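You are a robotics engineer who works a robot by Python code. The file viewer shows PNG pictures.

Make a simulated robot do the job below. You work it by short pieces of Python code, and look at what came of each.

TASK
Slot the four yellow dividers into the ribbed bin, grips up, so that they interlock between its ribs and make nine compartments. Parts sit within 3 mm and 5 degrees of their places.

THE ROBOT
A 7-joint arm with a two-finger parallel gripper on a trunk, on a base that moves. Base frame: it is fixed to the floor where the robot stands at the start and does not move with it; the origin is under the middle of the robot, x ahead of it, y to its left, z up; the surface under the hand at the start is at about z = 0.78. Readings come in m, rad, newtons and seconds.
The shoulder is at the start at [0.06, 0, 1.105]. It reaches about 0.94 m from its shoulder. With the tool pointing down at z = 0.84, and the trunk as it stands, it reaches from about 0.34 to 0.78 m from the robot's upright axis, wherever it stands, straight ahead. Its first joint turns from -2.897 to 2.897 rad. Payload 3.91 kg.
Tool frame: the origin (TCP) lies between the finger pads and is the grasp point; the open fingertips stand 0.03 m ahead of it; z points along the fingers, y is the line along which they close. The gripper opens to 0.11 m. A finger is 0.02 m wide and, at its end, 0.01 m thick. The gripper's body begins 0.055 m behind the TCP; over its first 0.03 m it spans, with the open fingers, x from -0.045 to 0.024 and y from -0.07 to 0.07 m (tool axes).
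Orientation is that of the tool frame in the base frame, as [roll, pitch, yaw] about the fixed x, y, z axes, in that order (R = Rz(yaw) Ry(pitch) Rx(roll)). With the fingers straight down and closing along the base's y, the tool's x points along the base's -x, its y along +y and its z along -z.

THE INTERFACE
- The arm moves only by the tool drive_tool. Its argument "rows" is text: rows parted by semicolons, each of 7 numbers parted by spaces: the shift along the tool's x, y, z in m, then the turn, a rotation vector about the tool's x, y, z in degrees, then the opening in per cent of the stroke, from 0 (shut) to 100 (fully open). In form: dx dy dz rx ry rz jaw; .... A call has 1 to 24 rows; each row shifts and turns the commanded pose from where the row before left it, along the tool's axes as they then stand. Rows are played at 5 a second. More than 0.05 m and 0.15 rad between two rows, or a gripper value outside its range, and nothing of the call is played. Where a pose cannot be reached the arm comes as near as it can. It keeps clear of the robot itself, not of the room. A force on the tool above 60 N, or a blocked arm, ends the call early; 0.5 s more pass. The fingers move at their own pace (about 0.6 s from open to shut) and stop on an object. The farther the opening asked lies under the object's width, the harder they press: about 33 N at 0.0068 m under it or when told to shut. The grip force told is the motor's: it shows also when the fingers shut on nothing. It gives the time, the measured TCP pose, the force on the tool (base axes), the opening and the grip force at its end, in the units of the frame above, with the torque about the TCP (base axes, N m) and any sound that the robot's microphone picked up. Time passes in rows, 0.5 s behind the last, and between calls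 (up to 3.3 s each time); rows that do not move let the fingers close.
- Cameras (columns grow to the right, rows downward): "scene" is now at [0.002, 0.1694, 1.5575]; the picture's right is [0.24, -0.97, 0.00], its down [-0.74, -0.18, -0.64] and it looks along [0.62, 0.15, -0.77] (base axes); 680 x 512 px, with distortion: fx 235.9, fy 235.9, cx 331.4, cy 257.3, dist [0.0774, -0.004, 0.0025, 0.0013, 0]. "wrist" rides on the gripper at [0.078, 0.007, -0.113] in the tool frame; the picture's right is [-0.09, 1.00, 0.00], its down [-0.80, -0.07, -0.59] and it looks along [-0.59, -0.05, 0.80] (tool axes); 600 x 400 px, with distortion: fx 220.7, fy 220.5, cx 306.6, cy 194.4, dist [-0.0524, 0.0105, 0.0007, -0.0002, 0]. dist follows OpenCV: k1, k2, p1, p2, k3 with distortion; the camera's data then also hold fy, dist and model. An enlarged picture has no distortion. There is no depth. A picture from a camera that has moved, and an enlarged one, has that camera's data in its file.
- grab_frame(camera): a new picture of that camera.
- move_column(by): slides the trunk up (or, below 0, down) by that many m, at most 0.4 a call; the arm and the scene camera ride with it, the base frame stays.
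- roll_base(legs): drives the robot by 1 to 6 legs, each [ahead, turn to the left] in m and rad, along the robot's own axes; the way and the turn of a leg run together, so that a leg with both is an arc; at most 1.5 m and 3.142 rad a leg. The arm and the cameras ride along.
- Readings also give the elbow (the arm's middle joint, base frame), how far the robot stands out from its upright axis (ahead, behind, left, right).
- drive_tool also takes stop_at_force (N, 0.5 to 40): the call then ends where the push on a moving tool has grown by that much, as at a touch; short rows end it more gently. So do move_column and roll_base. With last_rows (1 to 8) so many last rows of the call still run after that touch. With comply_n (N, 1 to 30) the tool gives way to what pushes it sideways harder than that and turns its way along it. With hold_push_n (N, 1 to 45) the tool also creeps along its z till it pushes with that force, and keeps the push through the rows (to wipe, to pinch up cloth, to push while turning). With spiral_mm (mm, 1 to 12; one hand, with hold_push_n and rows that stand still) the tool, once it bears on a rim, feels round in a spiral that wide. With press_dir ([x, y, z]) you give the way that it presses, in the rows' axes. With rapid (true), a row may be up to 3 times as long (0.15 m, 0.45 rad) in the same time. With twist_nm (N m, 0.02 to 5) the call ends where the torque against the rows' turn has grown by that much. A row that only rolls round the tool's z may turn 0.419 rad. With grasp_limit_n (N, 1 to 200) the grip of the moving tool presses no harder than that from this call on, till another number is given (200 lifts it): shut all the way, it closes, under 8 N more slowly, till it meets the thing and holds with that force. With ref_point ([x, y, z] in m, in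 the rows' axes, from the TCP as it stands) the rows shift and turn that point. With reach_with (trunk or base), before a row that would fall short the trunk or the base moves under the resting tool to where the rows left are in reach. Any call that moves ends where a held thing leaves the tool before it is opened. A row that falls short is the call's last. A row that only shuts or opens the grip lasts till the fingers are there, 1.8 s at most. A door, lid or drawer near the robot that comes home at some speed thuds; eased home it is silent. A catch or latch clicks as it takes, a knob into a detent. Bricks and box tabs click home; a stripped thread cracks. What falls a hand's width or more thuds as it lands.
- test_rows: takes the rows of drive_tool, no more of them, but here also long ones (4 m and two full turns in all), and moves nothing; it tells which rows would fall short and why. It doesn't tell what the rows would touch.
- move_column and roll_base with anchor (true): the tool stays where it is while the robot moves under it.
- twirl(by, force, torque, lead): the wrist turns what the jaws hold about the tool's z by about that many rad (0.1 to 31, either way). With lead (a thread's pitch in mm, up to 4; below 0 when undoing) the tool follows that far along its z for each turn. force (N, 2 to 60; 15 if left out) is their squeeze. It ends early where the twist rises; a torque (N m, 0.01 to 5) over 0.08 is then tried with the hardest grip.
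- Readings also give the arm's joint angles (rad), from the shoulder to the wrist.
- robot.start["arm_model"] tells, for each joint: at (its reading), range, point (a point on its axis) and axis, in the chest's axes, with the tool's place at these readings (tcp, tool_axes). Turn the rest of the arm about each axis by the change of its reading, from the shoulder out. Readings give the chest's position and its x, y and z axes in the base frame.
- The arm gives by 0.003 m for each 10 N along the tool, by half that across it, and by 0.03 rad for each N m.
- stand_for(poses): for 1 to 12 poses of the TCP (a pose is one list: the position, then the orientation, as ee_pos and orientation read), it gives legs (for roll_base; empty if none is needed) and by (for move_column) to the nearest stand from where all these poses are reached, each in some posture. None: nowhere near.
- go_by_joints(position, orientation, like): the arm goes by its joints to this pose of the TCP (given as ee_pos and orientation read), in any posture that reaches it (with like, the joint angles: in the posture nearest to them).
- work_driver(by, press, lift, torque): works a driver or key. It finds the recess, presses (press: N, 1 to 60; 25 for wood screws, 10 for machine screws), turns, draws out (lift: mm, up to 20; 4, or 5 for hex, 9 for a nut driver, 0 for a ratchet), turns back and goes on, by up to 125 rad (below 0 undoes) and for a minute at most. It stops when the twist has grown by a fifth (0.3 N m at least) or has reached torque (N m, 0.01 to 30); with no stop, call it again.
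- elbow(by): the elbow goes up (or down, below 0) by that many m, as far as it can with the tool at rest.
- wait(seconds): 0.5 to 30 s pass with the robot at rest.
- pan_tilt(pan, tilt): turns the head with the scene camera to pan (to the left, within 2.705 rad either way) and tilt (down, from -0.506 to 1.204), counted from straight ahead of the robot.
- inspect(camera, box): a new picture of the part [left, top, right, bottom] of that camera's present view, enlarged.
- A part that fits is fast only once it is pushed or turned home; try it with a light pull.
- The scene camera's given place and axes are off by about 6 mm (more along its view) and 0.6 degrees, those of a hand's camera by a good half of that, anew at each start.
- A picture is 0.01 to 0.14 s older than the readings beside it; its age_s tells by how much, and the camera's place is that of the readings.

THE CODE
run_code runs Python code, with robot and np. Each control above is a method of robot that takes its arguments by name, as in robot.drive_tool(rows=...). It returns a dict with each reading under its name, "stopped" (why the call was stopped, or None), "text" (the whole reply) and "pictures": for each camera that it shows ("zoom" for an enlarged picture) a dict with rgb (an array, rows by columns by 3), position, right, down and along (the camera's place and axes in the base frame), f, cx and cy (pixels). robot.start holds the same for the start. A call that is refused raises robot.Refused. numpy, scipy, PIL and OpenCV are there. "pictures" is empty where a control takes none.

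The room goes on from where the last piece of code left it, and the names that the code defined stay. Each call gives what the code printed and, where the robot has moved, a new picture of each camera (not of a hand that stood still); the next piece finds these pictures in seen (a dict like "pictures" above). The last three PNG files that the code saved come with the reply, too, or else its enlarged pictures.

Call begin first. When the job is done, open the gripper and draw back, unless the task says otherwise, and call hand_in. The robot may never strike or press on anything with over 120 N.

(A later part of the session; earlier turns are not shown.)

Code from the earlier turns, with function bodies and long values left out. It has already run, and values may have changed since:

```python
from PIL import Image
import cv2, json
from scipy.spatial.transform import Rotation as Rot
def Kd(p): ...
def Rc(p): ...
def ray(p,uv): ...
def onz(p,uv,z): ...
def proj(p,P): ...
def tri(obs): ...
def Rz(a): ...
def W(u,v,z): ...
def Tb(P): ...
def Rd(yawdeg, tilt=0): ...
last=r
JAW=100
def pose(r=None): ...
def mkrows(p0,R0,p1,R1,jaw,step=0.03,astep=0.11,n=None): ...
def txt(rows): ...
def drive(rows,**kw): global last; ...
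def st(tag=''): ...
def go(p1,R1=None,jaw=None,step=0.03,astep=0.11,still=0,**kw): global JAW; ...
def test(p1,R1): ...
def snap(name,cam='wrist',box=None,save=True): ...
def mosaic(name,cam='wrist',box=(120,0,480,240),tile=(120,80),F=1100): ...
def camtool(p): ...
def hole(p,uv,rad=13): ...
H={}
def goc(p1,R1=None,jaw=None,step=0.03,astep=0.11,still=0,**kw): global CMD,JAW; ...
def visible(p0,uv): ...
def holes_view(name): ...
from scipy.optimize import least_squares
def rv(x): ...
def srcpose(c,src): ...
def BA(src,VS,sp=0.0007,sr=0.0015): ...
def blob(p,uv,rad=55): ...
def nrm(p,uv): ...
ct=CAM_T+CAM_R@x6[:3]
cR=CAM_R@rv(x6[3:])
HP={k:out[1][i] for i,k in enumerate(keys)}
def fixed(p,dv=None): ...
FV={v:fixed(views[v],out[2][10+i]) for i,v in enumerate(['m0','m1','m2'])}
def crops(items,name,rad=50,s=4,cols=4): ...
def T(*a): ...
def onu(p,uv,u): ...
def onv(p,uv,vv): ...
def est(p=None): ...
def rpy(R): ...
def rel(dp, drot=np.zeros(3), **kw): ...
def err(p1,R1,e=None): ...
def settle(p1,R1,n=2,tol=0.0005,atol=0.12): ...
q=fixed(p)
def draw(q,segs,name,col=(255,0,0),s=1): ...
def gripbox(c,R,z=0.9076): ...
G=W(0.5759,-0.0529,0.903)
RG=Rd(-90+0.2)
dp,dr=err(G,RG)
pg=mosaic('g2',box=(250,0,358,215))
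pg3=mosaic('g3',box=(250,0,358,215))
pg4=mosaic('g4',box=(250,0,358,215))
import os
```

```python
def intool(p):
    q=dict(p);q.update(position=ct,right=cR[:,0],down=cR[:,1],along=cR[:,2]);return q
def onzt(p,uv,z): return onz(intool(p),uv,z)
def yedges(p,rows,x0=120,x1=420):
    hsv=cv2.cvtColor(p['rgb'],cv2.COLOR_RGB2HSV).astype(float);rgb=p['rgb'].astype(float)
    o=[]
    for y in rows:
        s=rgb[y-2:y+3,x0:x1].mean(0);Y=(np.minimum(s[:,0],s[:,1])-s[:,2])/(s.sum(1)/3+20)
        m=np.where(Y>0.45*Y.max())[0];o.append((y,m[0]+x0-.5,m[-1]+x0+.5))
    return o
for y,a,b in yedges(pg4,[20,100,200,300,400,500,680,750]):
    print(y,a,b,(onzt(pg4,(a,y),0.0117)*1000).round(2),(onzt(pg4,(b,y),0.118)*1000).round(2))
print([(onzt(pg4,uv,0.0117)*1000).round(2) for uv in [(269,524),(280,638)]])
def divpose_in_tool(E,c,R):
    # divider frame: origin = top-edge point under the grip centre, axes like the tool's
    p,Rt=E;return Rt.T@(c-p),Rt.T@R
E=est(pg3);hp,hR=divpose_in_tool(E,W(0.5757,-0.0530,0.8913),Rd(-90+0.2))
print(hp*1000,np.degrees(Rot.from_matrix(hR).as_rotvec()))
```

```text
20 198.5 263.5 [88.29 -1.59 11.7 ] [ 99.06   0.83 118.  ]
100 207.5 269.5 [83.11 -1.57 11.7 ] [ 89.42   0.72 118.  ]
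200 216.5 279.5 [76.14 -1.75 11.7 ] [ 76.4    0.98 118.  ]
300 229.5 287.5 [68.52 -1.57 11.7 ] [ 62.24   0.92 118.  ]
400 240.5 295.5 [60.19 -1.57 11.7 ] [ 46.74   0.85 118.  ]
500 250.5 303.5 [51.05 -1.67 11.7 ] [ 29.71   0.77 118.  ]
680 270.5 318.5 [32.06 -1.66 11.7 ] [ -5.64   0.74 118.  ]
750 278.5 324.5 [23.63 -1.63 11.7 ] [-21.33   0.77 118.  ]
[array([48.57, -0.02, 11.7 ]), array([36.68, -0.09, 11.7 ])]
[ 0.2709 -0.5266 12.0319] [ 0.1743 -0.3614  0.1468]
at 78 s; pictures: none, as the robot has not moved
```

```python
H.update(HP)
HK=['F1','F2','F3','F4','B1','B2','B3','B4']
BINX=[np.zeros(3),np.eye(3)]  # bin-frame -> world: R@p+t
def find_holes(p0,q0):
    o={}
    for k in HK:
        Pw=BINX[1]@HP[k]+BINX[0]
        if (Pw-q0['position'])@q0['along']<0.03: continue
        uv=proj(q0,Pw)[0];x,y=uv
        if not(10<x<590 and 8<y<228-0.05*(x-130)-6): continue
        if y>140 and 255<x<355: continue
        if JAW>20 and y>140 and 225<x<385: continue
        if JAW>50 and y>135 and (140<x<245 or 375<x<480): continue
        x=int(np.clip(x-54,0,492));y=int(np.clip(y-36,0,328))
        z=dict(robot.inspect(camera='wrist',box=[x,y,x+108,y+72])['pictures']['zoom'])
        for a in ('position','right','down','along'): z[a]=q0[a]
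        q=proj(z,Pw)[0];dist=(Pw-q0['position'])@q0['along']
        r=0.0016*z['f']/dist;R_=int(r*1.7+5);S=int(0.003*z['f']/dist)+3
        g0=cv2.cvtColor(z['rgb'],cv2.COLOR_RGB2GRAY);pad=R_+S+2
        z['rgb']=cv2.copyMakeBorder(z['rgb'],pad,pad,pad,pad,cv2.BORDER_REPLICATE);g0=cv2.cvtColor(z['rgb'],cv2.COLOR_RGB2GRAY)
        if not(r*1.3<q[0]<600-r*1.3 and r*1.3<q[1]<g0.shape[0]-2*pad-r*1.3): continue
        g=cv2.GaussianBlur(g0.astype(np.float32),(0,0),r*0.5);g2=cv2.medianBlur(g0,2*int(r*2.2)+1).astype(np.float32)
        dd=g2-g;xi,yi=int(q[0])+pad,int(q[1])+pad;s=dd[yi-S:yi+S+1,xi-S:xi+S+1];j,i=np.unravel_index(s.argmax(),s.shape)
        if s.max()<20: continue
        h=hole(z,(xi-S+i,yi-S+j),rad=R_)
        if h is None: continue
        o[k]=np.array([(h[0]-pad-z['cx'])/z['f'],(h[1]-pad-z['cy'])/z['f']])
    return o
def locate(verbose=True):
    # tool pose in the bin's own (first measured) frame
    p0=snap('_l',save=False);q0=fixed(p0);o=find_holes(p0,q0)
    pw,Rw=q0['position'],Rc(q0)
    pb,Rb=BINX[1].T@(pw-BINX[0]),BINX[1].T@Rw
    def res(x,rep=False):
        p=pb+x[:3];R=rv(x[3:])@Rb;e=[]
        for k,h in o.items():
            X=R.T@(HP[k]-p);e+=list((X[:2]/X[2]-h)*1100)
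        if rep: return np.array(e)
        return np.r_[np.array(e)/0.6,x[:2]/0.003,x[2]/0.0006,x[3:5]/0.0008,x[5]/0.01]
    s=least_squares(res,np.zeros(6),loss='soft_l1',x_scale=0.001);x=s.x
    p=pb+x[:3];R=rv(x[3:])@Rb;Rt=R@cR.T
    if verbose: print('  holes',len(o),'res max',abs(res(x,True)).max().round(1) if o else None,'shift mm',(Tb(x[:3])*1000).round(2),'deg',np.degrees(Tb(x[3:])).round(2))
    return p-Rt@ct,Rt
BY=0.107
def slotpose(kind,i,yaw):
    c0=np.array([0.7286,0.2842]);off={('L',0):(-0.0341,-0.0124),('L',1):(0.0201,-0.0124),('S',0):(-0.0070,-0.0551),('S',1):(-0.0070,0.0303)}[(kind,i)]
    uv=c0+Rz(np.radians(BY))[:2,:2]@off
    return W(uv[0],uv[1],0.8913),Rd(yaw+BY)
def tooltarget(dz):
    Rt=SR@hR.T;return SP+[0,0,dz]-Rt@hp,Rt
def report(E):
    p,R=E;c=p+R@hp;Rv=R@hR;o=[]
    for xe in ENDS:
        for zz in (0.106,):
            P=c+Rv@np.array([xe,0,zz]);Q=SP+SR@np.array([xe,0,zz]);o.append((Tb(P-Q)*1000).round(2))
    print('  bottom corners off (u,v,z mm)',*o,'top',(Tb(c-SP)*1000).round(2),'rot',np.degrees(Tb(Rot.from_matrix(Rv@SR.T).as_rotvec())).round(2))
hp=np.array([0,-0.0001,0.0119]);hR=rv(np.radians([0.3,-0.36,0]));ENDS=(0.134,-0.109)
SP,SR=slotpose('L',1,-90)
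rel([0,0,0.145],step=0.02);st()
pt,Rt=tooltarget(0.175)
goc(pt,Rt,step=0.02,still=3);st()
E=locate();report(E)
```

```text
uvz [ 0.5759 -0.054   1.0813] rpy [  0.15   0.34 -89.7 ] F [-0.   0.4 -1.2] T [-0.03  0.01 -0.03] w 0.0114 g 32.8 t 80.0 []
 uvz [0.7492 0.2723 1.0784] rpy [  0.49   0.17 -89.7 ] F [ 0.2 -0.2 -1.9] T [-0.01 -0.02  0.  ] w 0.0114 g 32.8 t 84.5 []
  holes 8 res max 0.3 shift mm [ 0.85 -0.42  0.54] deg [-0.   -0.   -0.05]
  bottom corners off (u,v,z mm) [  1.65   0.06 175.86] [  2.2    0.06 176.39] top [  1.53   0.29 176.15] rot [-0.12 -0.23  0.13]
at 85 s; pictures: scene, wrist, 223_zoom.png, 224_zoom.png, 225_zoom.png
```

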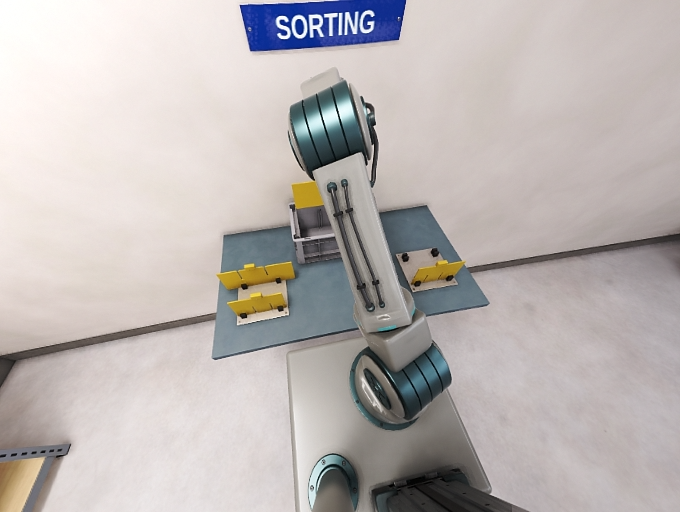

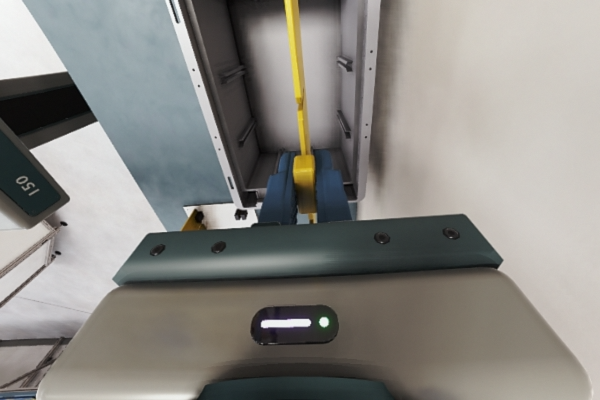

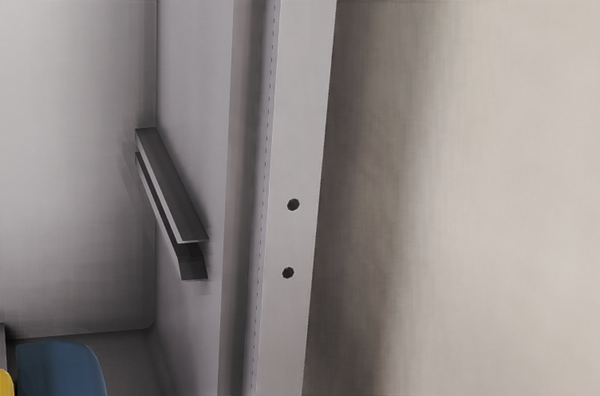

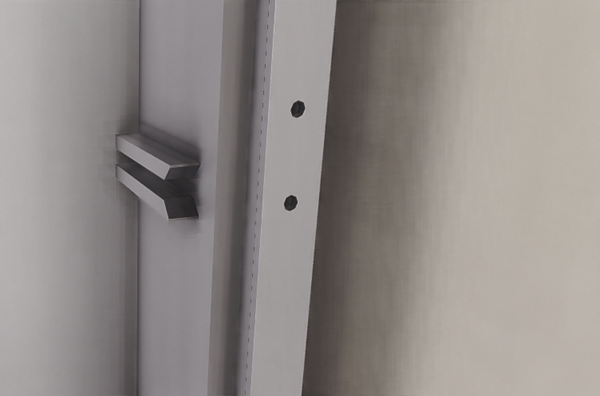

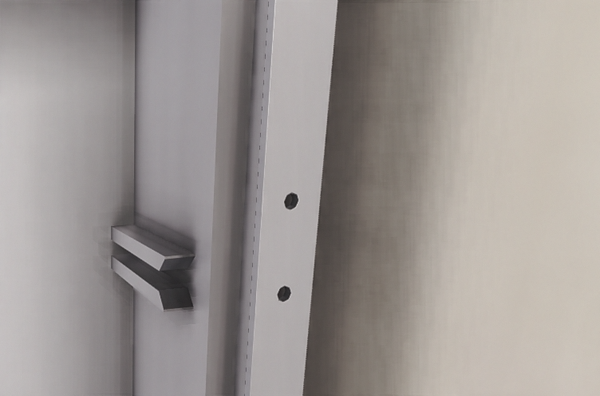

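```python
def step(dz,E,gain=1.0,rg=0.6,force=6,stp=0.005,**kw):
    pt,Rt=tooltarget(dz);dp,dr=err(pt,Rt,E)
    dp=dp*np.array([gain,gain,1]);r=rel(dp,dr*rg,step=stp,stop_at_force=force,still=3,**kw);st('dz %.3f'%dz)
    E=locate();report(E);return E
E=step(0.150,E);E=step(0.138,E);E=step(0.131,E)
p=snap('s','scene',box=[265,170,375,255])
```

```text
dz 0.150 uvz [0.7475 0.2707 1.0519] rpy [  0.49   0.17 -89.7 ] F [-0.3  0.  -0.6] T [-0.01  0.03 -0.04] w 0.0114 g 33.0 t 86.5 []
  holes 8 res max 0.2 shift mm [0.67 0.07 0.23] deg [ 0. -0. -0.]
  bottom corners off (u,v,z mm) [ -0.26  -0.28 149.85] [  0.38  -0.28 150.42] top [ -0.32  -0.03 150.16] rot [-0.13 -0.23  0.15]
dz 0.138 uvz [0.7474 0.2723 1.0404] rpy [  0.03   0.34 -89.76] F [-0.8 -0.6 -0.3] T [ 0.03 -0.    0.  ] w 0.0114 g 33.4 t 87.9 []
  holes 8 res max 0.2 shift mm [-0.25 -0.46  0.15] deg [ 0.   -0.    0.07]
  bottom corners off (u,v,z mm) [ -1.33  -0.55 137.57] [ -0.66  -0.55 137.88] top [ -0.47  -0.41 137.74] rot [-0.07  0.26  0.16]
dz 0.131 uvz [0.748  0.2718 1.0343] rpy [  0.03   0.34 -89.76] F [ 0.6  0.2 -0.8] T [-0.02  0.    0.  ] w 0.0114 g 33.5 t 89.1 []
  holes 8 res max 0.2 shift mm [-0.11  0.03 -0.34] deg [ 0.   -0.    0.02]
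  bottom corners off (u,v,z mm) [ -1.26   0.03 131.18] [ -0.56   0.04 131.27] top [ -0.46   0.07 131.23] rot [-0.02  0.23  0.16]
at 89 s; pictures: scene, wrist, s.png
```

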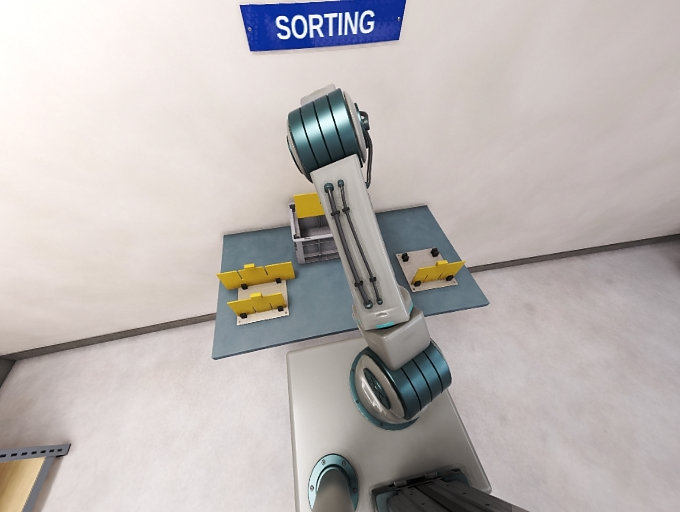

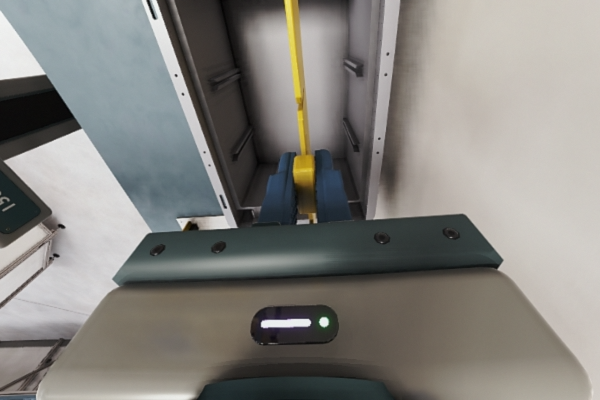

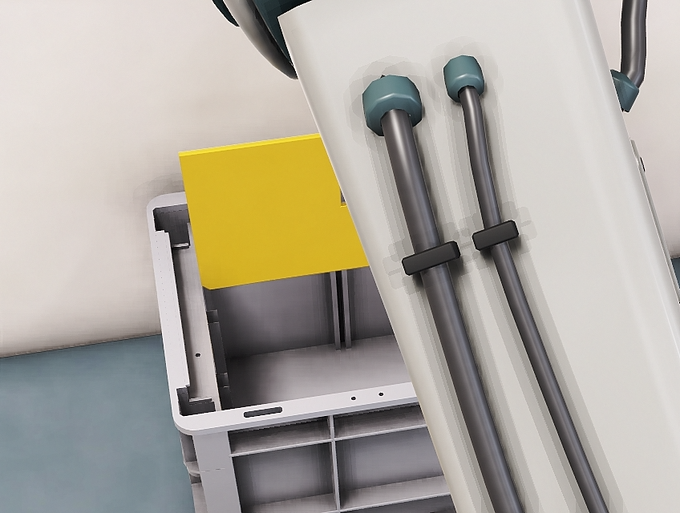

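```python
for dz in (0.120,0.112,0.103,0.092):
    E=step(dz,E,stp=0.003,force=5)
    if last['stopped']: break
p=snap('s','scene',box=[270,185,355,249])
```

```text
dz 0.120 uvz [0.7484 0.2729 1.0229] rpy [  0.55   0.17 -90.27] F [ 0.2 -0.  -0.7] T [ 0.   -0.04  0.03] w 0.0114 g 32.4 t 90.7 []
  holes 8 res max 0.1 shift mm [-0.38 -0.26 -0.12] deg [-0.   -0.   -0.04]
  bottom corners off (u,v,z mm) [  1.     0.19 119.67] [ -0.42   0.19 120.35] top [ -0.24   0.49 120.04] rot [-0.16 -0.25 -0.34]
dz 0.112 uvz [0.7487 0.2711 1.0139] rpy [  0.32   0.4  -89.99] F [ 0.7 -0.1 -0.9] T [-0.05  0.01 -0.01] w 0.0114 g 32.9 t 92.1 []
  holes 8 res max 0.3 shift mm [ 0.02 -0.25 -0.37] deg [ 0.01 -0.   -0.01]
  bottom corners off (u,v,z mm) [  1.23  -0.32 110.88] [  0.82  -0.32 110.71] top [  0.89  -0.39 110.78] rot [ 0.04 -0.06 -0.1 ]
dz 0.103 uvz [0.7477 0.2716 1.0068] rpy [  0.32   0.4  -89.99] F [-0.1  0.   0.3] T [-0.01 -0.01 -0.01] w 0.0114 g 32.9 t 93.5 []
  holes 8 res max 0.2 shift mm [ 0.05 -0.69 -0.72] deg [0.02 0.   0.01]
  bottom corners off (u,v,z mm) [ -0.52  -0.72 103.47] [ -0.89  -0.72 103.35] top [ -0.86  -0.77 103.4 ] rot [ 0.03 -0.07 -0.09]
dz 0.092 uvz [0.7499 0.2711 0.9951] rpy [  0.21   0.4  -89.87] F [-1.5 -1.1 -1.1] T [-0.07  0.09  0.03] w 0.0114 g 32.2 t 95.1 []
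  holes 8 res max 0.3 shift mm [ 0.09  0.33 -0.2 ] deg [ 0.02  0.   -0.06]
  bottom corners off (u,v,z mm) [ 0.35  0.22 92.41] [ 0.08  0.22 92.45] top [ 0.37  0.24 92.44] rot [-0.01  0.09 -0.07]
at 95 s; pictures: scene, wrist, s.png
```

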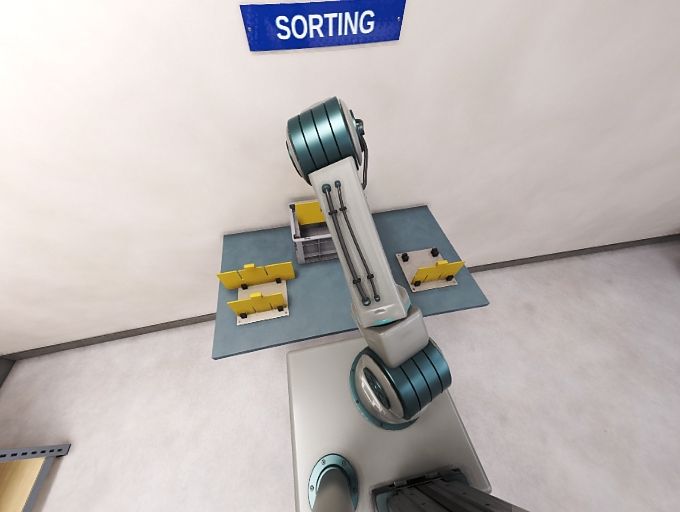

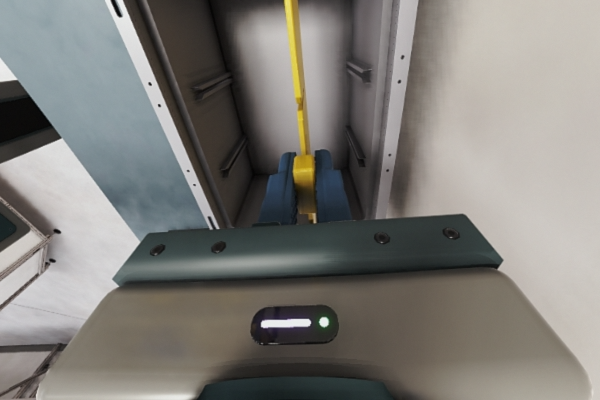

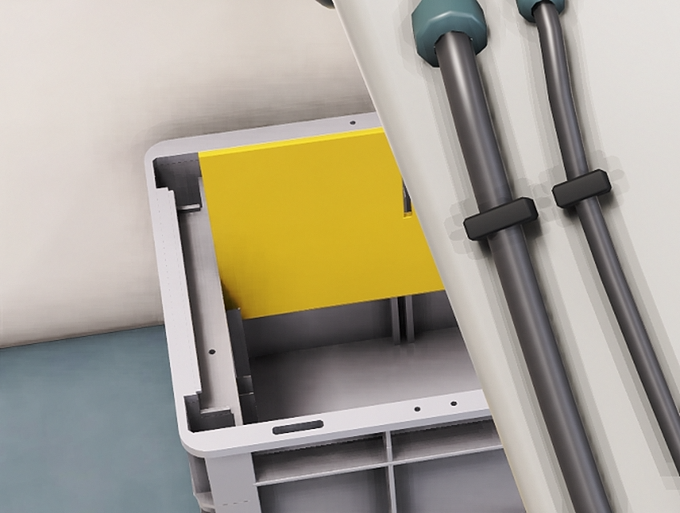

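```python
for dz in (0.075,0.055,0.035,0.018,0.005):
    E=step(dz,E,gain=0.5,rg=0.3,stp=0.004,force=7)
    if last['stopped']: break
p=snap('s','scene',box=[270,185,355,249])
```

```text
dz 0.075 uvz [0.7496 0.2724 0.9762] rpy [  0.26   0.4  -90.1 ] F [-0.2  0.2 -0.8] T [-0.01  0.02 -0.04] w 0.0114 g 33.4 t 96.9 []
  holes 8 res max 0.3 shift mm [-1.52 -0.62  0.1 ] deg [ 0.01 -0.01  0.07]
  bottom corners off (u,v,z mm) [ 0.52 -0.62 73.69] [ 0.17 -0.62 73.38] top [ 0.37 -0.75 73.52] rot [ 0.07  0.02 -0.08]
dz 0.055 uvz [0.7502 0.2732 0.9593] rpy [  0.32   0.29 -89.99] F [-0.  -0.8 -0.8] T [-0.04  0.03 -0.01] w 0.0114 g 32.5 t 98.7 []
  holes 8 res max 0.3 shift mm [-1.54 -1.54 -0.43] deg [ 0.02  0.01 -0.04]
  bottom corners off (u,v,z mm) [ 0.53  0.26 55.53] [ 0.22  0.26 55.43] top [ 0.3   0.22 55.47] rot [ 0.03 -0.03 -0.07]
dz 0.035 uvz [0.7492 0.2734 0.9396] rpy [  0.32   0.4  -89.99] F [-0.1 -0.2 -0.2] T [ 0.02 -0.   -0.01] w 0.0114 g 32.9 t 100.7 []
  holes 6 res max 0.4 shift mm [-0.89 -2.36 -0.42] deg [ 0.01 -0.   -0.06]
  bottom corners off (u,v,z mm) [ 0.52 -0.57 35.95] [ 0.18 -0.57 35.48] top [ 0.26 -0.77 35.69] rot [ 0.11 -0.04 -0.08]
dz 0.018 uvz [0.75   0.2718 0.9222] rpy [  0.32   0.4  -89.99] F [ 0.6  0.9 -0.4] T [ 0.01 -0.   -0.03] w 0.0114 g 33.3 t 102.5 []
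  holes 5 res max 0.1 shift mm [-1.11 -0.94 -0.99] deg [ 0.   -0.01 -0.03]
  bottom corners off (u,v,z mm) [ 0.51 -1.32 18.14] [ 0.14 -1.32 17.87] top [ 0.3  -1.43 17.99] rot [ 0.06 -0.01 -0.09]
dz 0.005 uvz [0.7491 0.2722 0.909 ] rpy [  0.32   0.4  -89.99] F [ 0.2  0.1 -0.4] T [-0.02  0.04  0.  ] w 0.0114 g 32.8 t 104.1 []
  holes 4 res max 0.3 shift mm [-0.69 -0.75 -1.21] deg [0.   0.01 0.03]
  bottom corners off (u,v,z mm) [0.52 0.18 4.66] [0.2  0.18 4.62] top [0.23 0.16 4.64] rot [ 0.01 -0.06 -0.07]
at 104 s; pictures: scene, wrist, s.png
```

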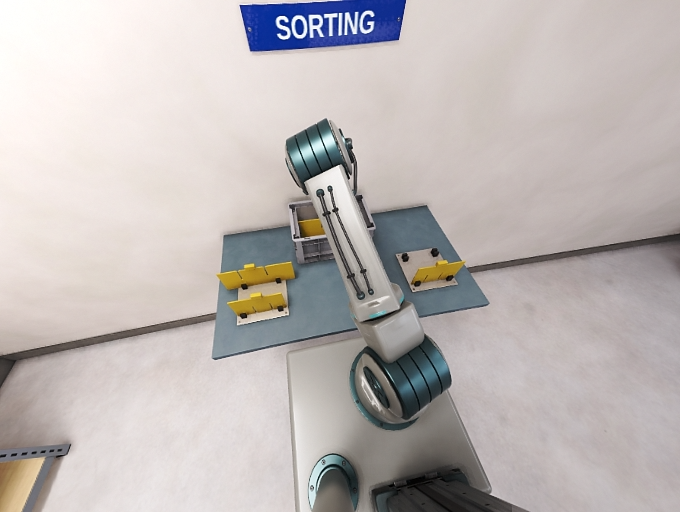

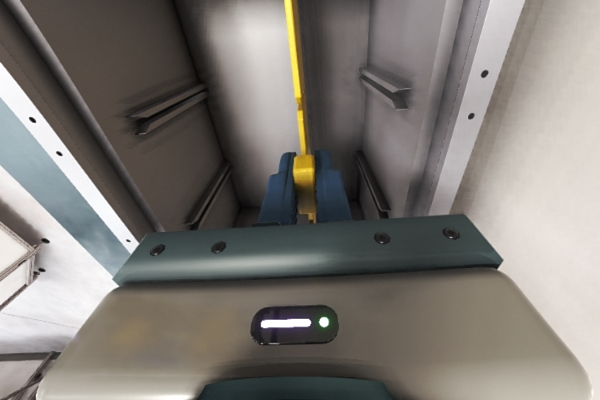

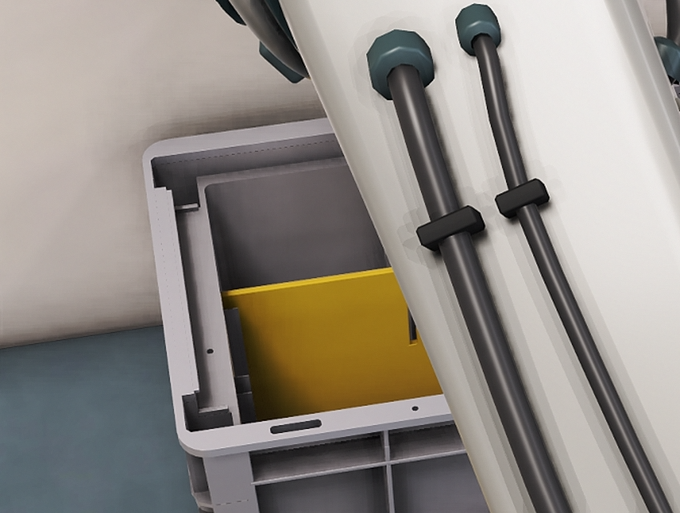

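```python
rel([0,0,-0.010],step=0.001,stop_at_force=5);st();print(last['text'])
E=locate();report(E)
p=snap('s','scene',box=[270,185,355,249])
```

```text
STOPPED stopped in row 11: the force on the tool changed by as much as was asked; the commanded pose now lies on the row's line, as far along as the tool got
 uvz [0.7503 0.2735 0.902 ] rpy [  0.32   0.4  -89.99] F [-0.   0.6  0.7] T [-0.02  0.04  0.01] w 0.0114 g 33.0 t 107.2 []
time_s: 107.2
ee_pos: [0.6983, 0.3874, 0.902]
orientation: [3.136, -0.007, 1.728]
contact_force: [-0.1, 0.6, 0.7]
ft_torque: [-0.03, 0.04, 0.01]
gripper_width: 0.0114
grasp_force: 33.0
joint angles: [-0.323, 0.902, -0.476, 1.52, 0.513, 0.841, 1.229]
elbow: [0.414, 0.4179, 1.3137]
joints allow a turn about the tool's z of: [2.094, -5.236]
trunk travel left (down, up): [-0.55, 0.06]
robot x, y, heading: [0.0642, 0.2713, 0.151]
stands out: [0.698, 0.255, 0.258, 0.258]
chest position: [0.065, 0.2752, 1.1049]
chest axes: [[0.9875, 0.1577, 0.0], [-0.1577, 0.9875, -0.0001], [0.0, 0.0001, 1.0]]
head pan, tilt: [-0.201, 0.948]
stopped in row 11: the force on the tool changed by as much as was asked; the commanded pose now lies on the row's line, as far along as the tool got
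  holes 4 res max 0.3 shift mm [-1.05 -1.23 -1.33] deg [ 0.01  0.01 -0.04]
  bottom corners off (u,v,z mm) [ 0.53  0.21 -2.39] [ 0.22  0.21 -2.51] top [ 0.27  0.16 -2.46] rot [ 0.03 -0.05 -0.07]
at 107 s; pictures: scene, wrist, s.png
```

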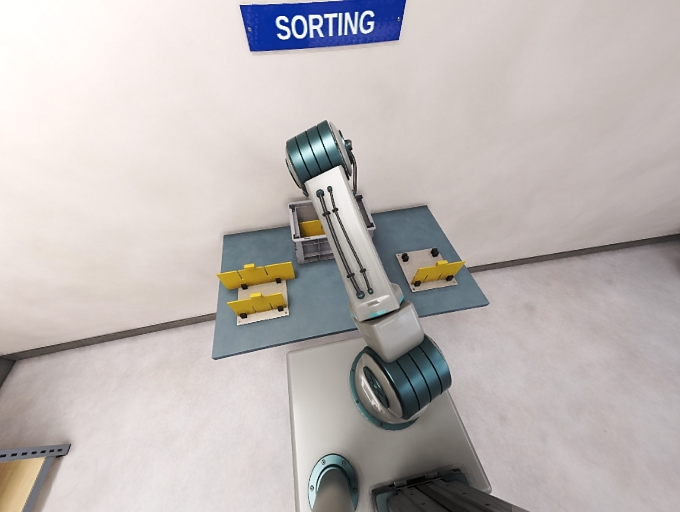

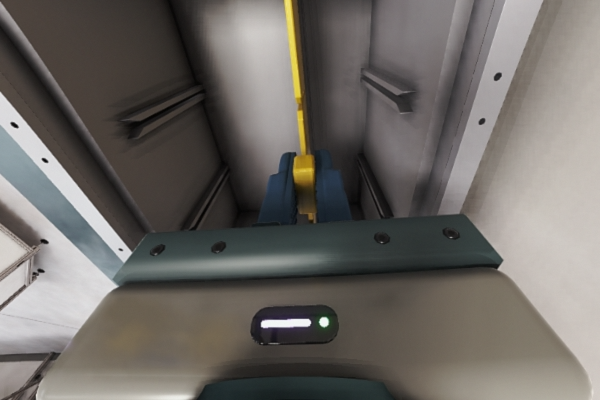

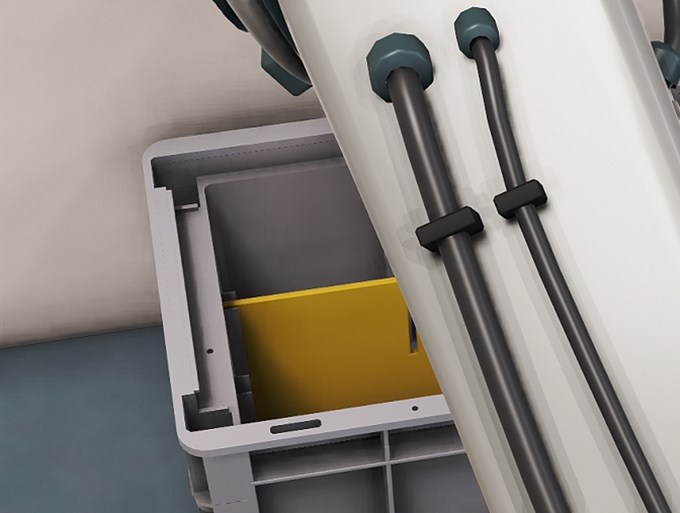

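```python
rel([0,0,0],jaw=28,still=3);st()
rel([0,0,0.05],step=0.01,stop_at_force=6);st()
goc(W(0.725,0.275,1.06),Rd(-45,5));goc(W(0.725,0.274,1.06),Rd(0,10),jaw=100,still=3);st()
def updatebin():
    global BINX
    E=locate();Ew=est()
    R=Ew[1]@E[1].T;yaw=Rot.from_matrix(R).as_rotvec()[2];R=Rz(yaw)
    cam_b=E[0];t=Ew[0]-R@E[0];t[2]=0
    c=W(0.7286,0.2842,0.928)
    t=(Ew[0]+(Ew[1]@E[1].T)@(c-E[0]))-R@c;t[2]=0
    BINX=[t,R];print('bin moved',(Tb(R@c+t-c)*1000).round(2),'yaw',np.degrees(yaw).round(2));return E
E=updatebin()
p=mosaic('a',box=(170,30,460,220),F=800)
```

```text
uvz [0.7503 0.2743 0.901 ] rpy [  0.32   0.4  -89.87] F [-0.3 -0.7  0.7] T [0.   0.01 0.03] w 0.0305 g 0.0 t 108.3 []
 uvz [0.7499 0.2757 0.9506] rpy [  0.32   0.4  -89.99] F [-0.3 -0.7 -0.4] T [0.   0.03 0.02] w 0.0305 g 0.0 t 110.7 []
 uvz [0.7246 0.2728 1.0578] rpy [-0.03  9.97 -0.02] F [-0.4  0.6 -0.1] T [ 0.01  0.03 -0.01] w 0.1099 g 0.1 t 115.1 []
  holes 4 res max 0.1 shift mm [-1.27 -0.57  0.1 ] deg [-0.    0.    0.03]
bin moved [1.28 0.54 0.  ] yaw -0.03
at 115 s; pictures: scene, wrist, a.png
```

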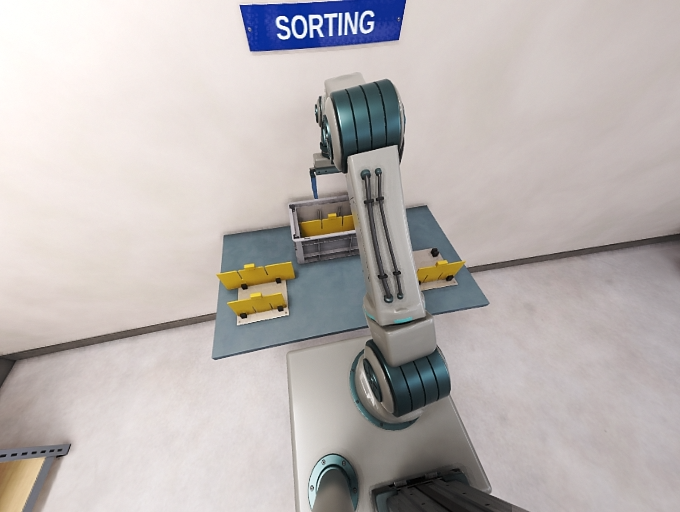

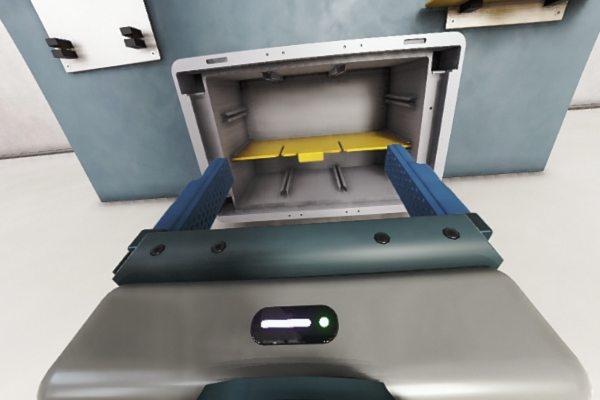

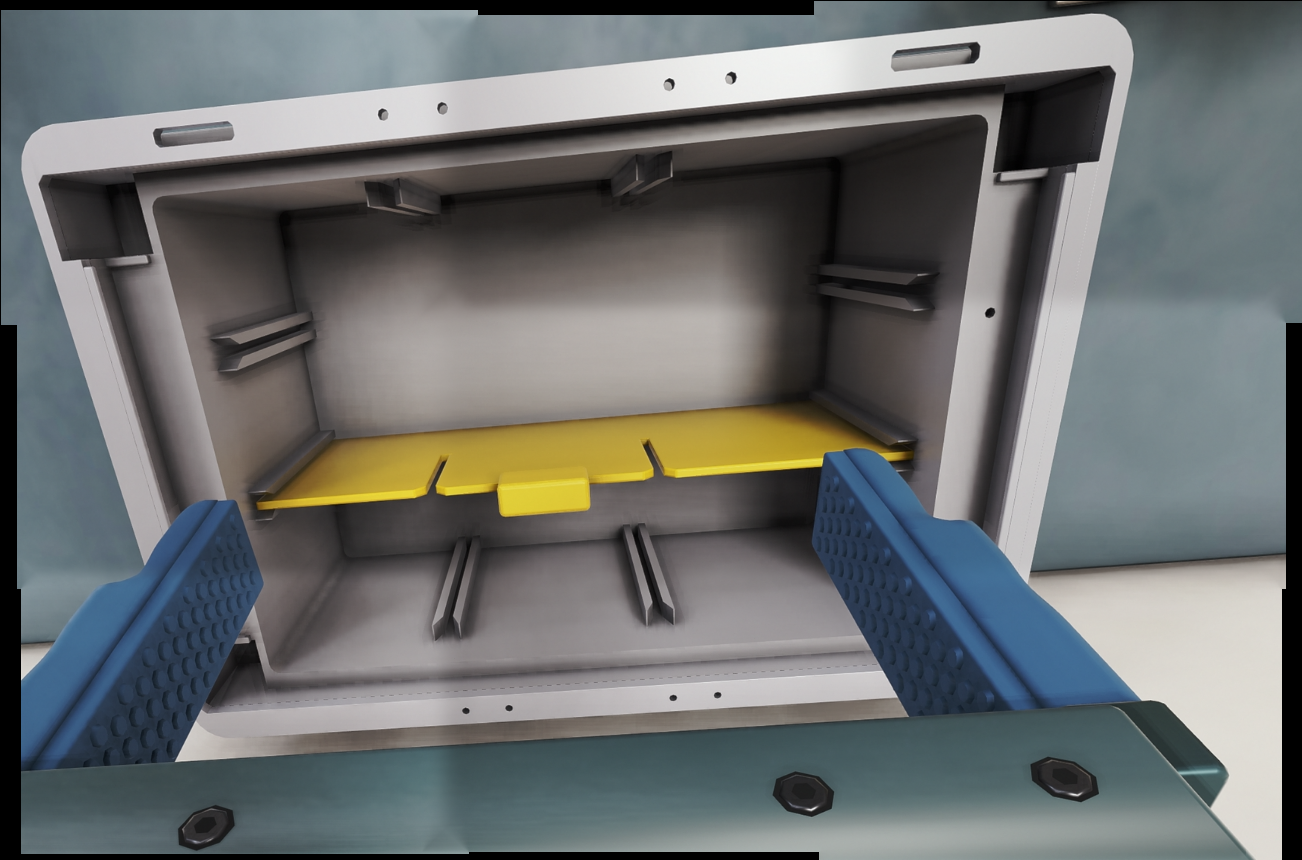

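```python
G=W(0.5742,0.5828,0.903);RG=Rd(90+0.15)
goc(W(0.62,0.50,1.05),Rd(60,0),jaw=32);goc(G+[0,0,0.09],RG);goc(G+[0,0,0.05],RG,step=0.015,still=3);st();print(last['joint angles'])
pg=mosaic('g',box=(250,0,358,215));q=fixed(pg)
draw(q,gripbox(G,RG,0.909),'g')
for y,a,b in yedges(pg,[20,200,400,600,1100]): print(y,a,b,Tb(onz(q,(a,y),0.8913)),Tb(onz(q,(b,y),0.785)))
```

```text
uvz [0.5715 0.5836 0.9523] rpy [ 0.15  0.06 90.45] F [ 0.8 -0.3  0. ] T [-0.01 -0.02  0.  ] w 0.035 g 0.1 t 120.6 []
[-0.525, 0.635, 0.192, 1.775, -0.168, 0.75, -0.77]
20 213.5 262.5 [0.5762 0.4892 0.8913] [0.5733 0.4783 0.785 ]
200 232.5 280.5 [0.5761 0.5064 0.8913] [0.5725 0.5059 0.785 ]
400 253.5 293.5 [0.5759 0.5288 0.8913] [0.5731 0.542  0.785 ]
600 274.5 310.5 [0.5756 0.5559 0.8913] [0.5727 0.5857 0.785 ]
1100 325.5 340.5 [0.575  0.6569 0.8913] [0.5756 0.7482 0.785 ]
at 121 s; pictures: scene, wrist, g.png
```

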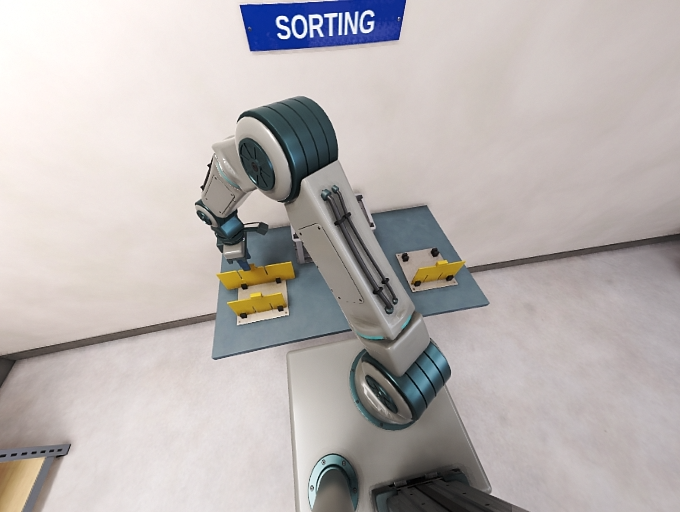

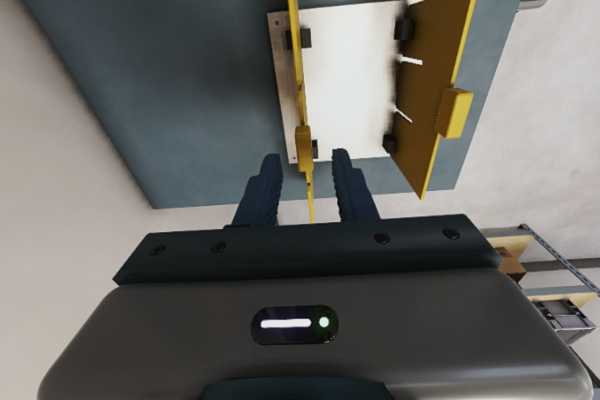

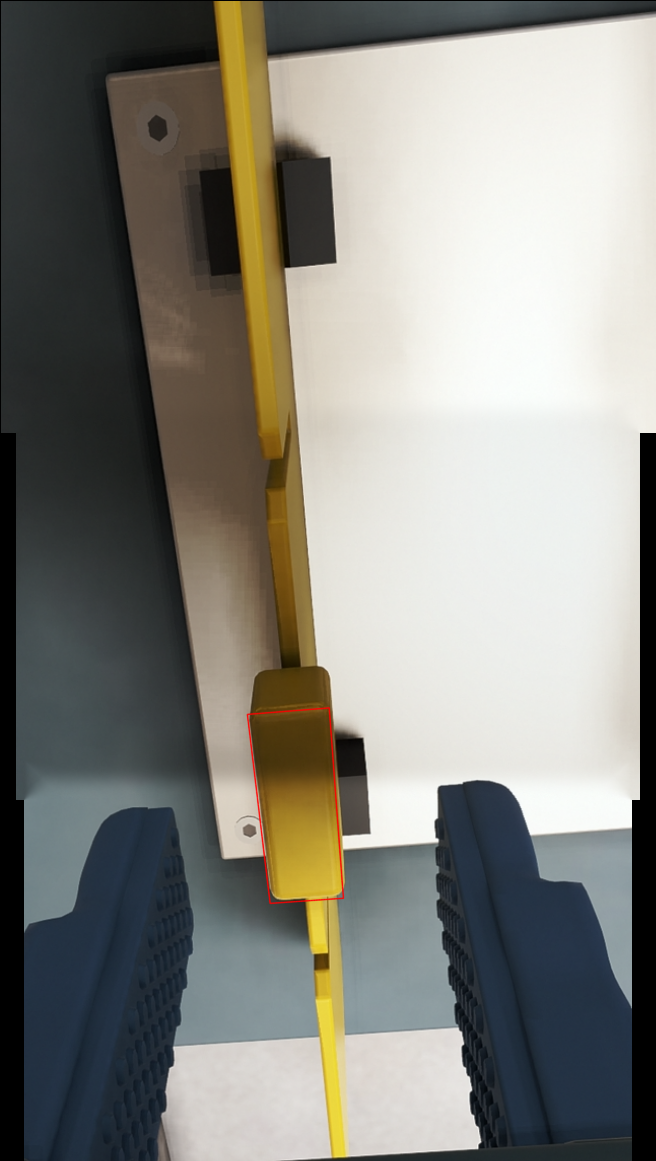

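```python
def grasp(G,RG):
    dp,dr=err(G+[0,0,0.012],RG);rel(dp,dr*0.5,step=0.01,stop_at_force=6,still=2);st()
    if last['stopped']: return
    dp,dr=err(G,RG);rel(dp*[.8,.8,1],dr*0.5,step=0.004,stop_at_force=6,still=2);st()
    if last['stopped']: return
    settle(G,RG,n=1,tol=0.0007,atol=0.3)
    global pgA,pgB,pgC
    pgA=mosaic('g2',box=(250,0,358,215))
    rel([0,0,0],jaw=16,still=1);rel([0,0,0],jaw=0,still=3);st('closed')
    pgB=mosaic('g3',box=(250,0,358,215))
    rel([0,0,0.035],step=0.005,stop_at_force=10,still=2);st('lifted')
    pgC=mosaic('g4',box=(250,0,358,215))
    Image.fromarray(np.hstack([p['rgb'][:,130:530] for p in (pgA,pgB,pgC)])).save('both.png')
    for f in ['g2.png','g3.png','g4.png']: os.remove(f)
G=W(0.5742,0.5827,0.903);RG=Rd(90+0.3)
grasp(G,RG)
for y,a,b in yedges(pgC,[20,100,200,300,400,500,680,750]):
    print(y,a,b,(onzt(pgC,(a,y),0.0117)*1000).round(2),(onzt(pgC,(b,y),0.118)*1000).round(2))
for p in (pgA,pgB):
    hp,hR=divpose_in_tool(est(p),W(0.5742,0.5827,0.8913),RG);print(hp*1000,np.degrees(Rot.from_matrix(hR).as_rotvec()))
```

```text
uvz [0.5752 0.5819 0.9146] rpy [ 0.15  0.06 90.45] F [ 0.4 -0.4  0.6] T [0.03 0.01 0.01] w 0.035 g 0.3 t 122.7 []
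 uvz [0.5736 0.5845 0.901 ] rpy [ 0.03 -0.29 90.27] F [ 0.5 -0.3 -0.2] T [-0.01  0.02  0.01] w 0.035 g 0.0 t 123.9 []
  err mm [ 0.55 -1.28  0.69] deg [-0.31 -0.11 -0.02]
  err mm [ 0.97  1.5  -0.85] deg [ 0.27  0.36 -0.03]
closed uvz [0.5736 0.582  0.9043] rpy [-0.44  0.23 90.33] F [-0.2 -0.1 -0.1] T [-0.01 -0.01  0.01] w 0.011 g 32.9 t 126.7 []
lifted uvz [0.5731 0.5827 0.9368] rpy [-0.21  0.23 90.27] F [ 0.4  0.4 -0.1] T [ 0.01 -0.01 -0.02] w 0.011 g 33.0 t 128.9 []
20 200.5 270.5 [88.27 -1.42 11.7 ] [ 98.96   1.92 118.  ]
100 209.5 276.5 [83.09 -1.4  11.7 ] [ 89.32   1.84 118.  ]
200 218.5 288.5 [76.13 -1.57 11.7 ] [ 76.27   2.49 118.  ]
300 230.5 292.5 [68.51 -1.48 11.7 ] [ 62.16   1.79 118.  ]
400 241.5 300.5 [60.18 -1.47 11.7 ] [ 46.66   1.76 118.  ]
500 252.5 308.5 [51.03 -1.47 11.7 ] [ 29.62   1.73 118.  ]
680 272.5 323.5 [32.04 -1.43 11.7 ] [ -5.73   1.8  118.  ]
750 279.5 329.5 [23.62 -1.51 11.7 ] [-21.42   1.86 118.  ]
[-1.5514 -0.899  12.5482] [-0.3588 -0.2754  0.0348]
[-1.2235 -0.8209 12.3392] [-0.3664 -0.2836  0.0305]
at 129 s; pictures: scene, wrist, both.png
```

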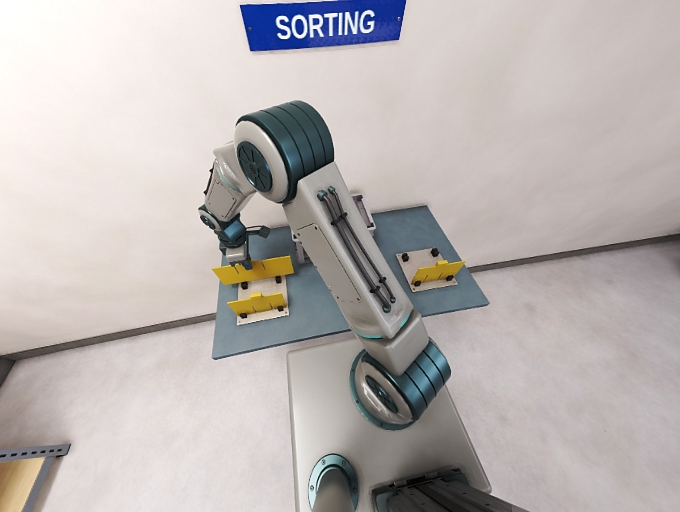

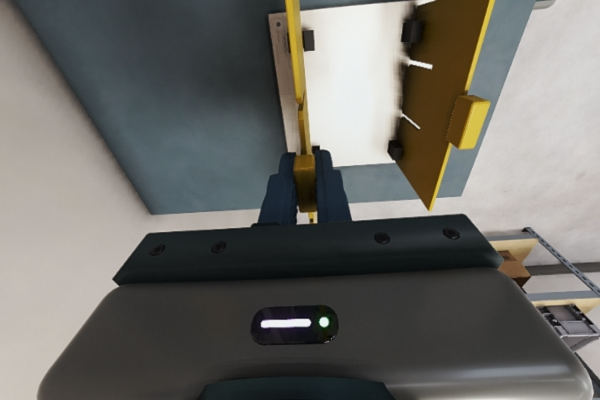

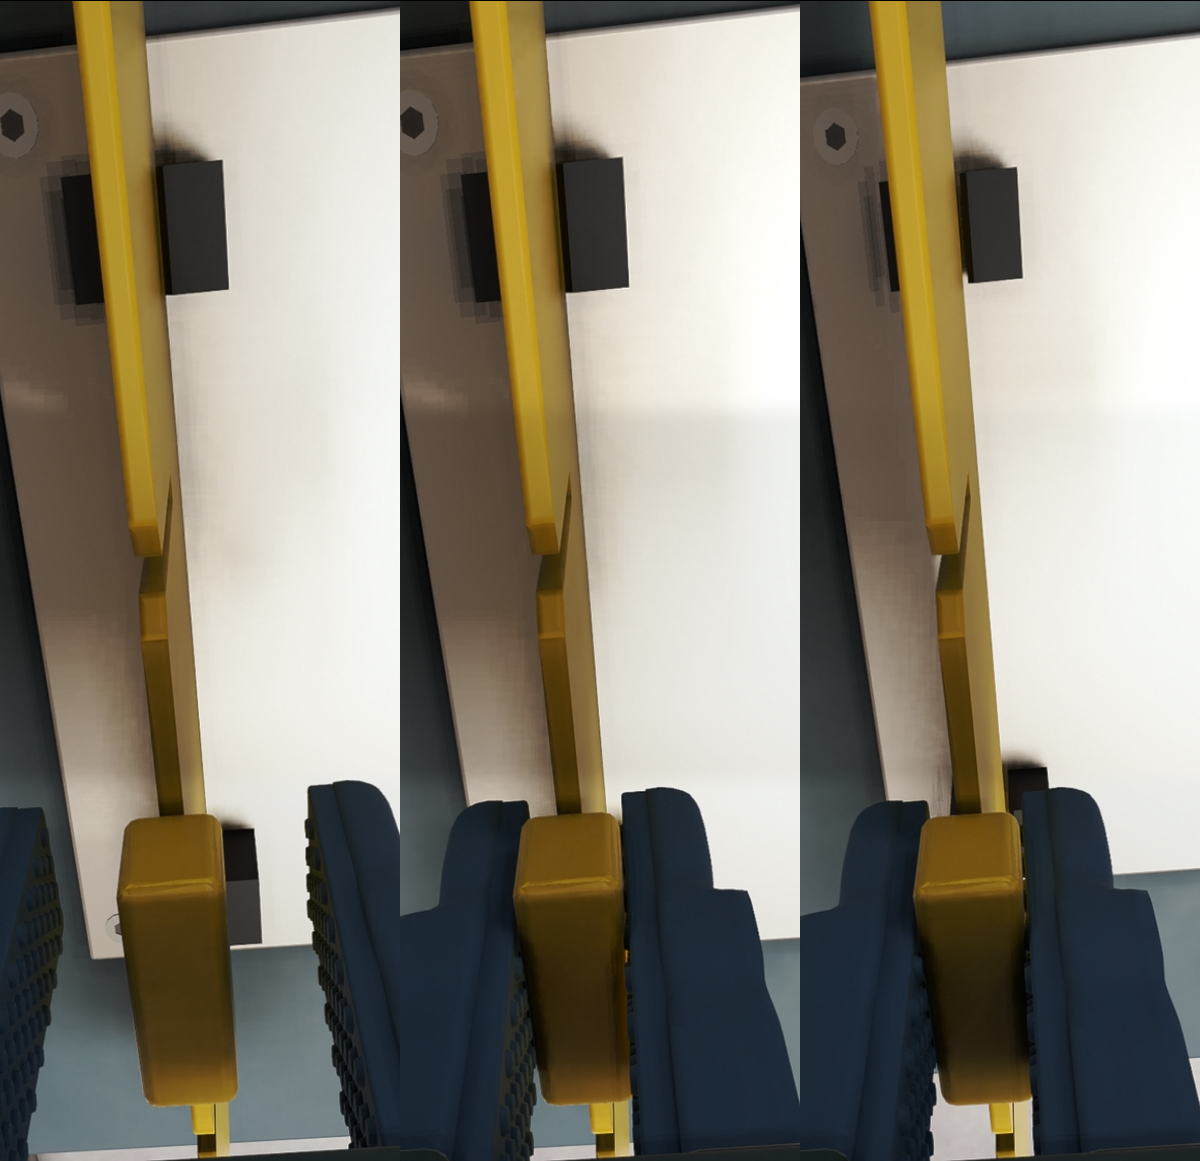

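```python
hp=np.array([-0.0006,0.00005,0.0130]);hR=rv(np.radians([-0.15,-0.28,0]));ENDS=(0.134,-0.109)
SP,SR=slotpose('L',0,-90);SP=SP+[0,0,-0.002]
rel([0,0,0.15],step=0.02);st()
goc(W(0.60,0.45,1.09),Rd(10),step=0.02,astep=0.08)
goc(W(0.62,0.32,1.09),Rd(-70),step=0.02,astep=0.08);st()
pt,Rt=tooltarget(0.175)
goc(BINX[1]@pt+BINX[0],BINX[1]@Rt,step=0.015,astep=0.06,still=3);st()
E=locate();report(E)
pD=mosaic('g',box=(250,0,358,215))
Image.fromarray(np.hstack([p['rgb'][:,130:530] for p in (pgC,pD)])).save('g.png')
```

```text
uvz [0.5726 0.5808 1.0866] rpy [-0.21  0.23 90.27] F [ 0.1  0.2 -0.2] T [-0.02  0.   -0.03] w 0.011 g 32.8 t 131.0 []
 uvz [0.6187 0.3204 1.0881] rpy [  0.03  -0.11 -69.53] F [ 0.3  0.1 -0.8] T [-0.02 -0.02 -0.02] w 0.011 g 33.7 t 139.0 []
 uvz [0.6948 0.2708 1.0742] rpy [  0.15   0.23 -89.82] F [-0.4 -0.1 -1.1] T [-0.   -0.03 -0.02] w 0.011 g 33.1 t 141.0 []
  holes 7 res max 0.3 shift mm [0.67 0.7  0.4 ] deg [ 0.   -0.01 -0.03]
  bottom corners off (u,v,z mm) [  0.75  -1.19 171.74] [  1.09  -1.19 172.27] top [  0.22  -0.96 172.03] rot [-0.12 -0.39  0.08]
at 141 s; pictures: scene, wrist, g.png
```

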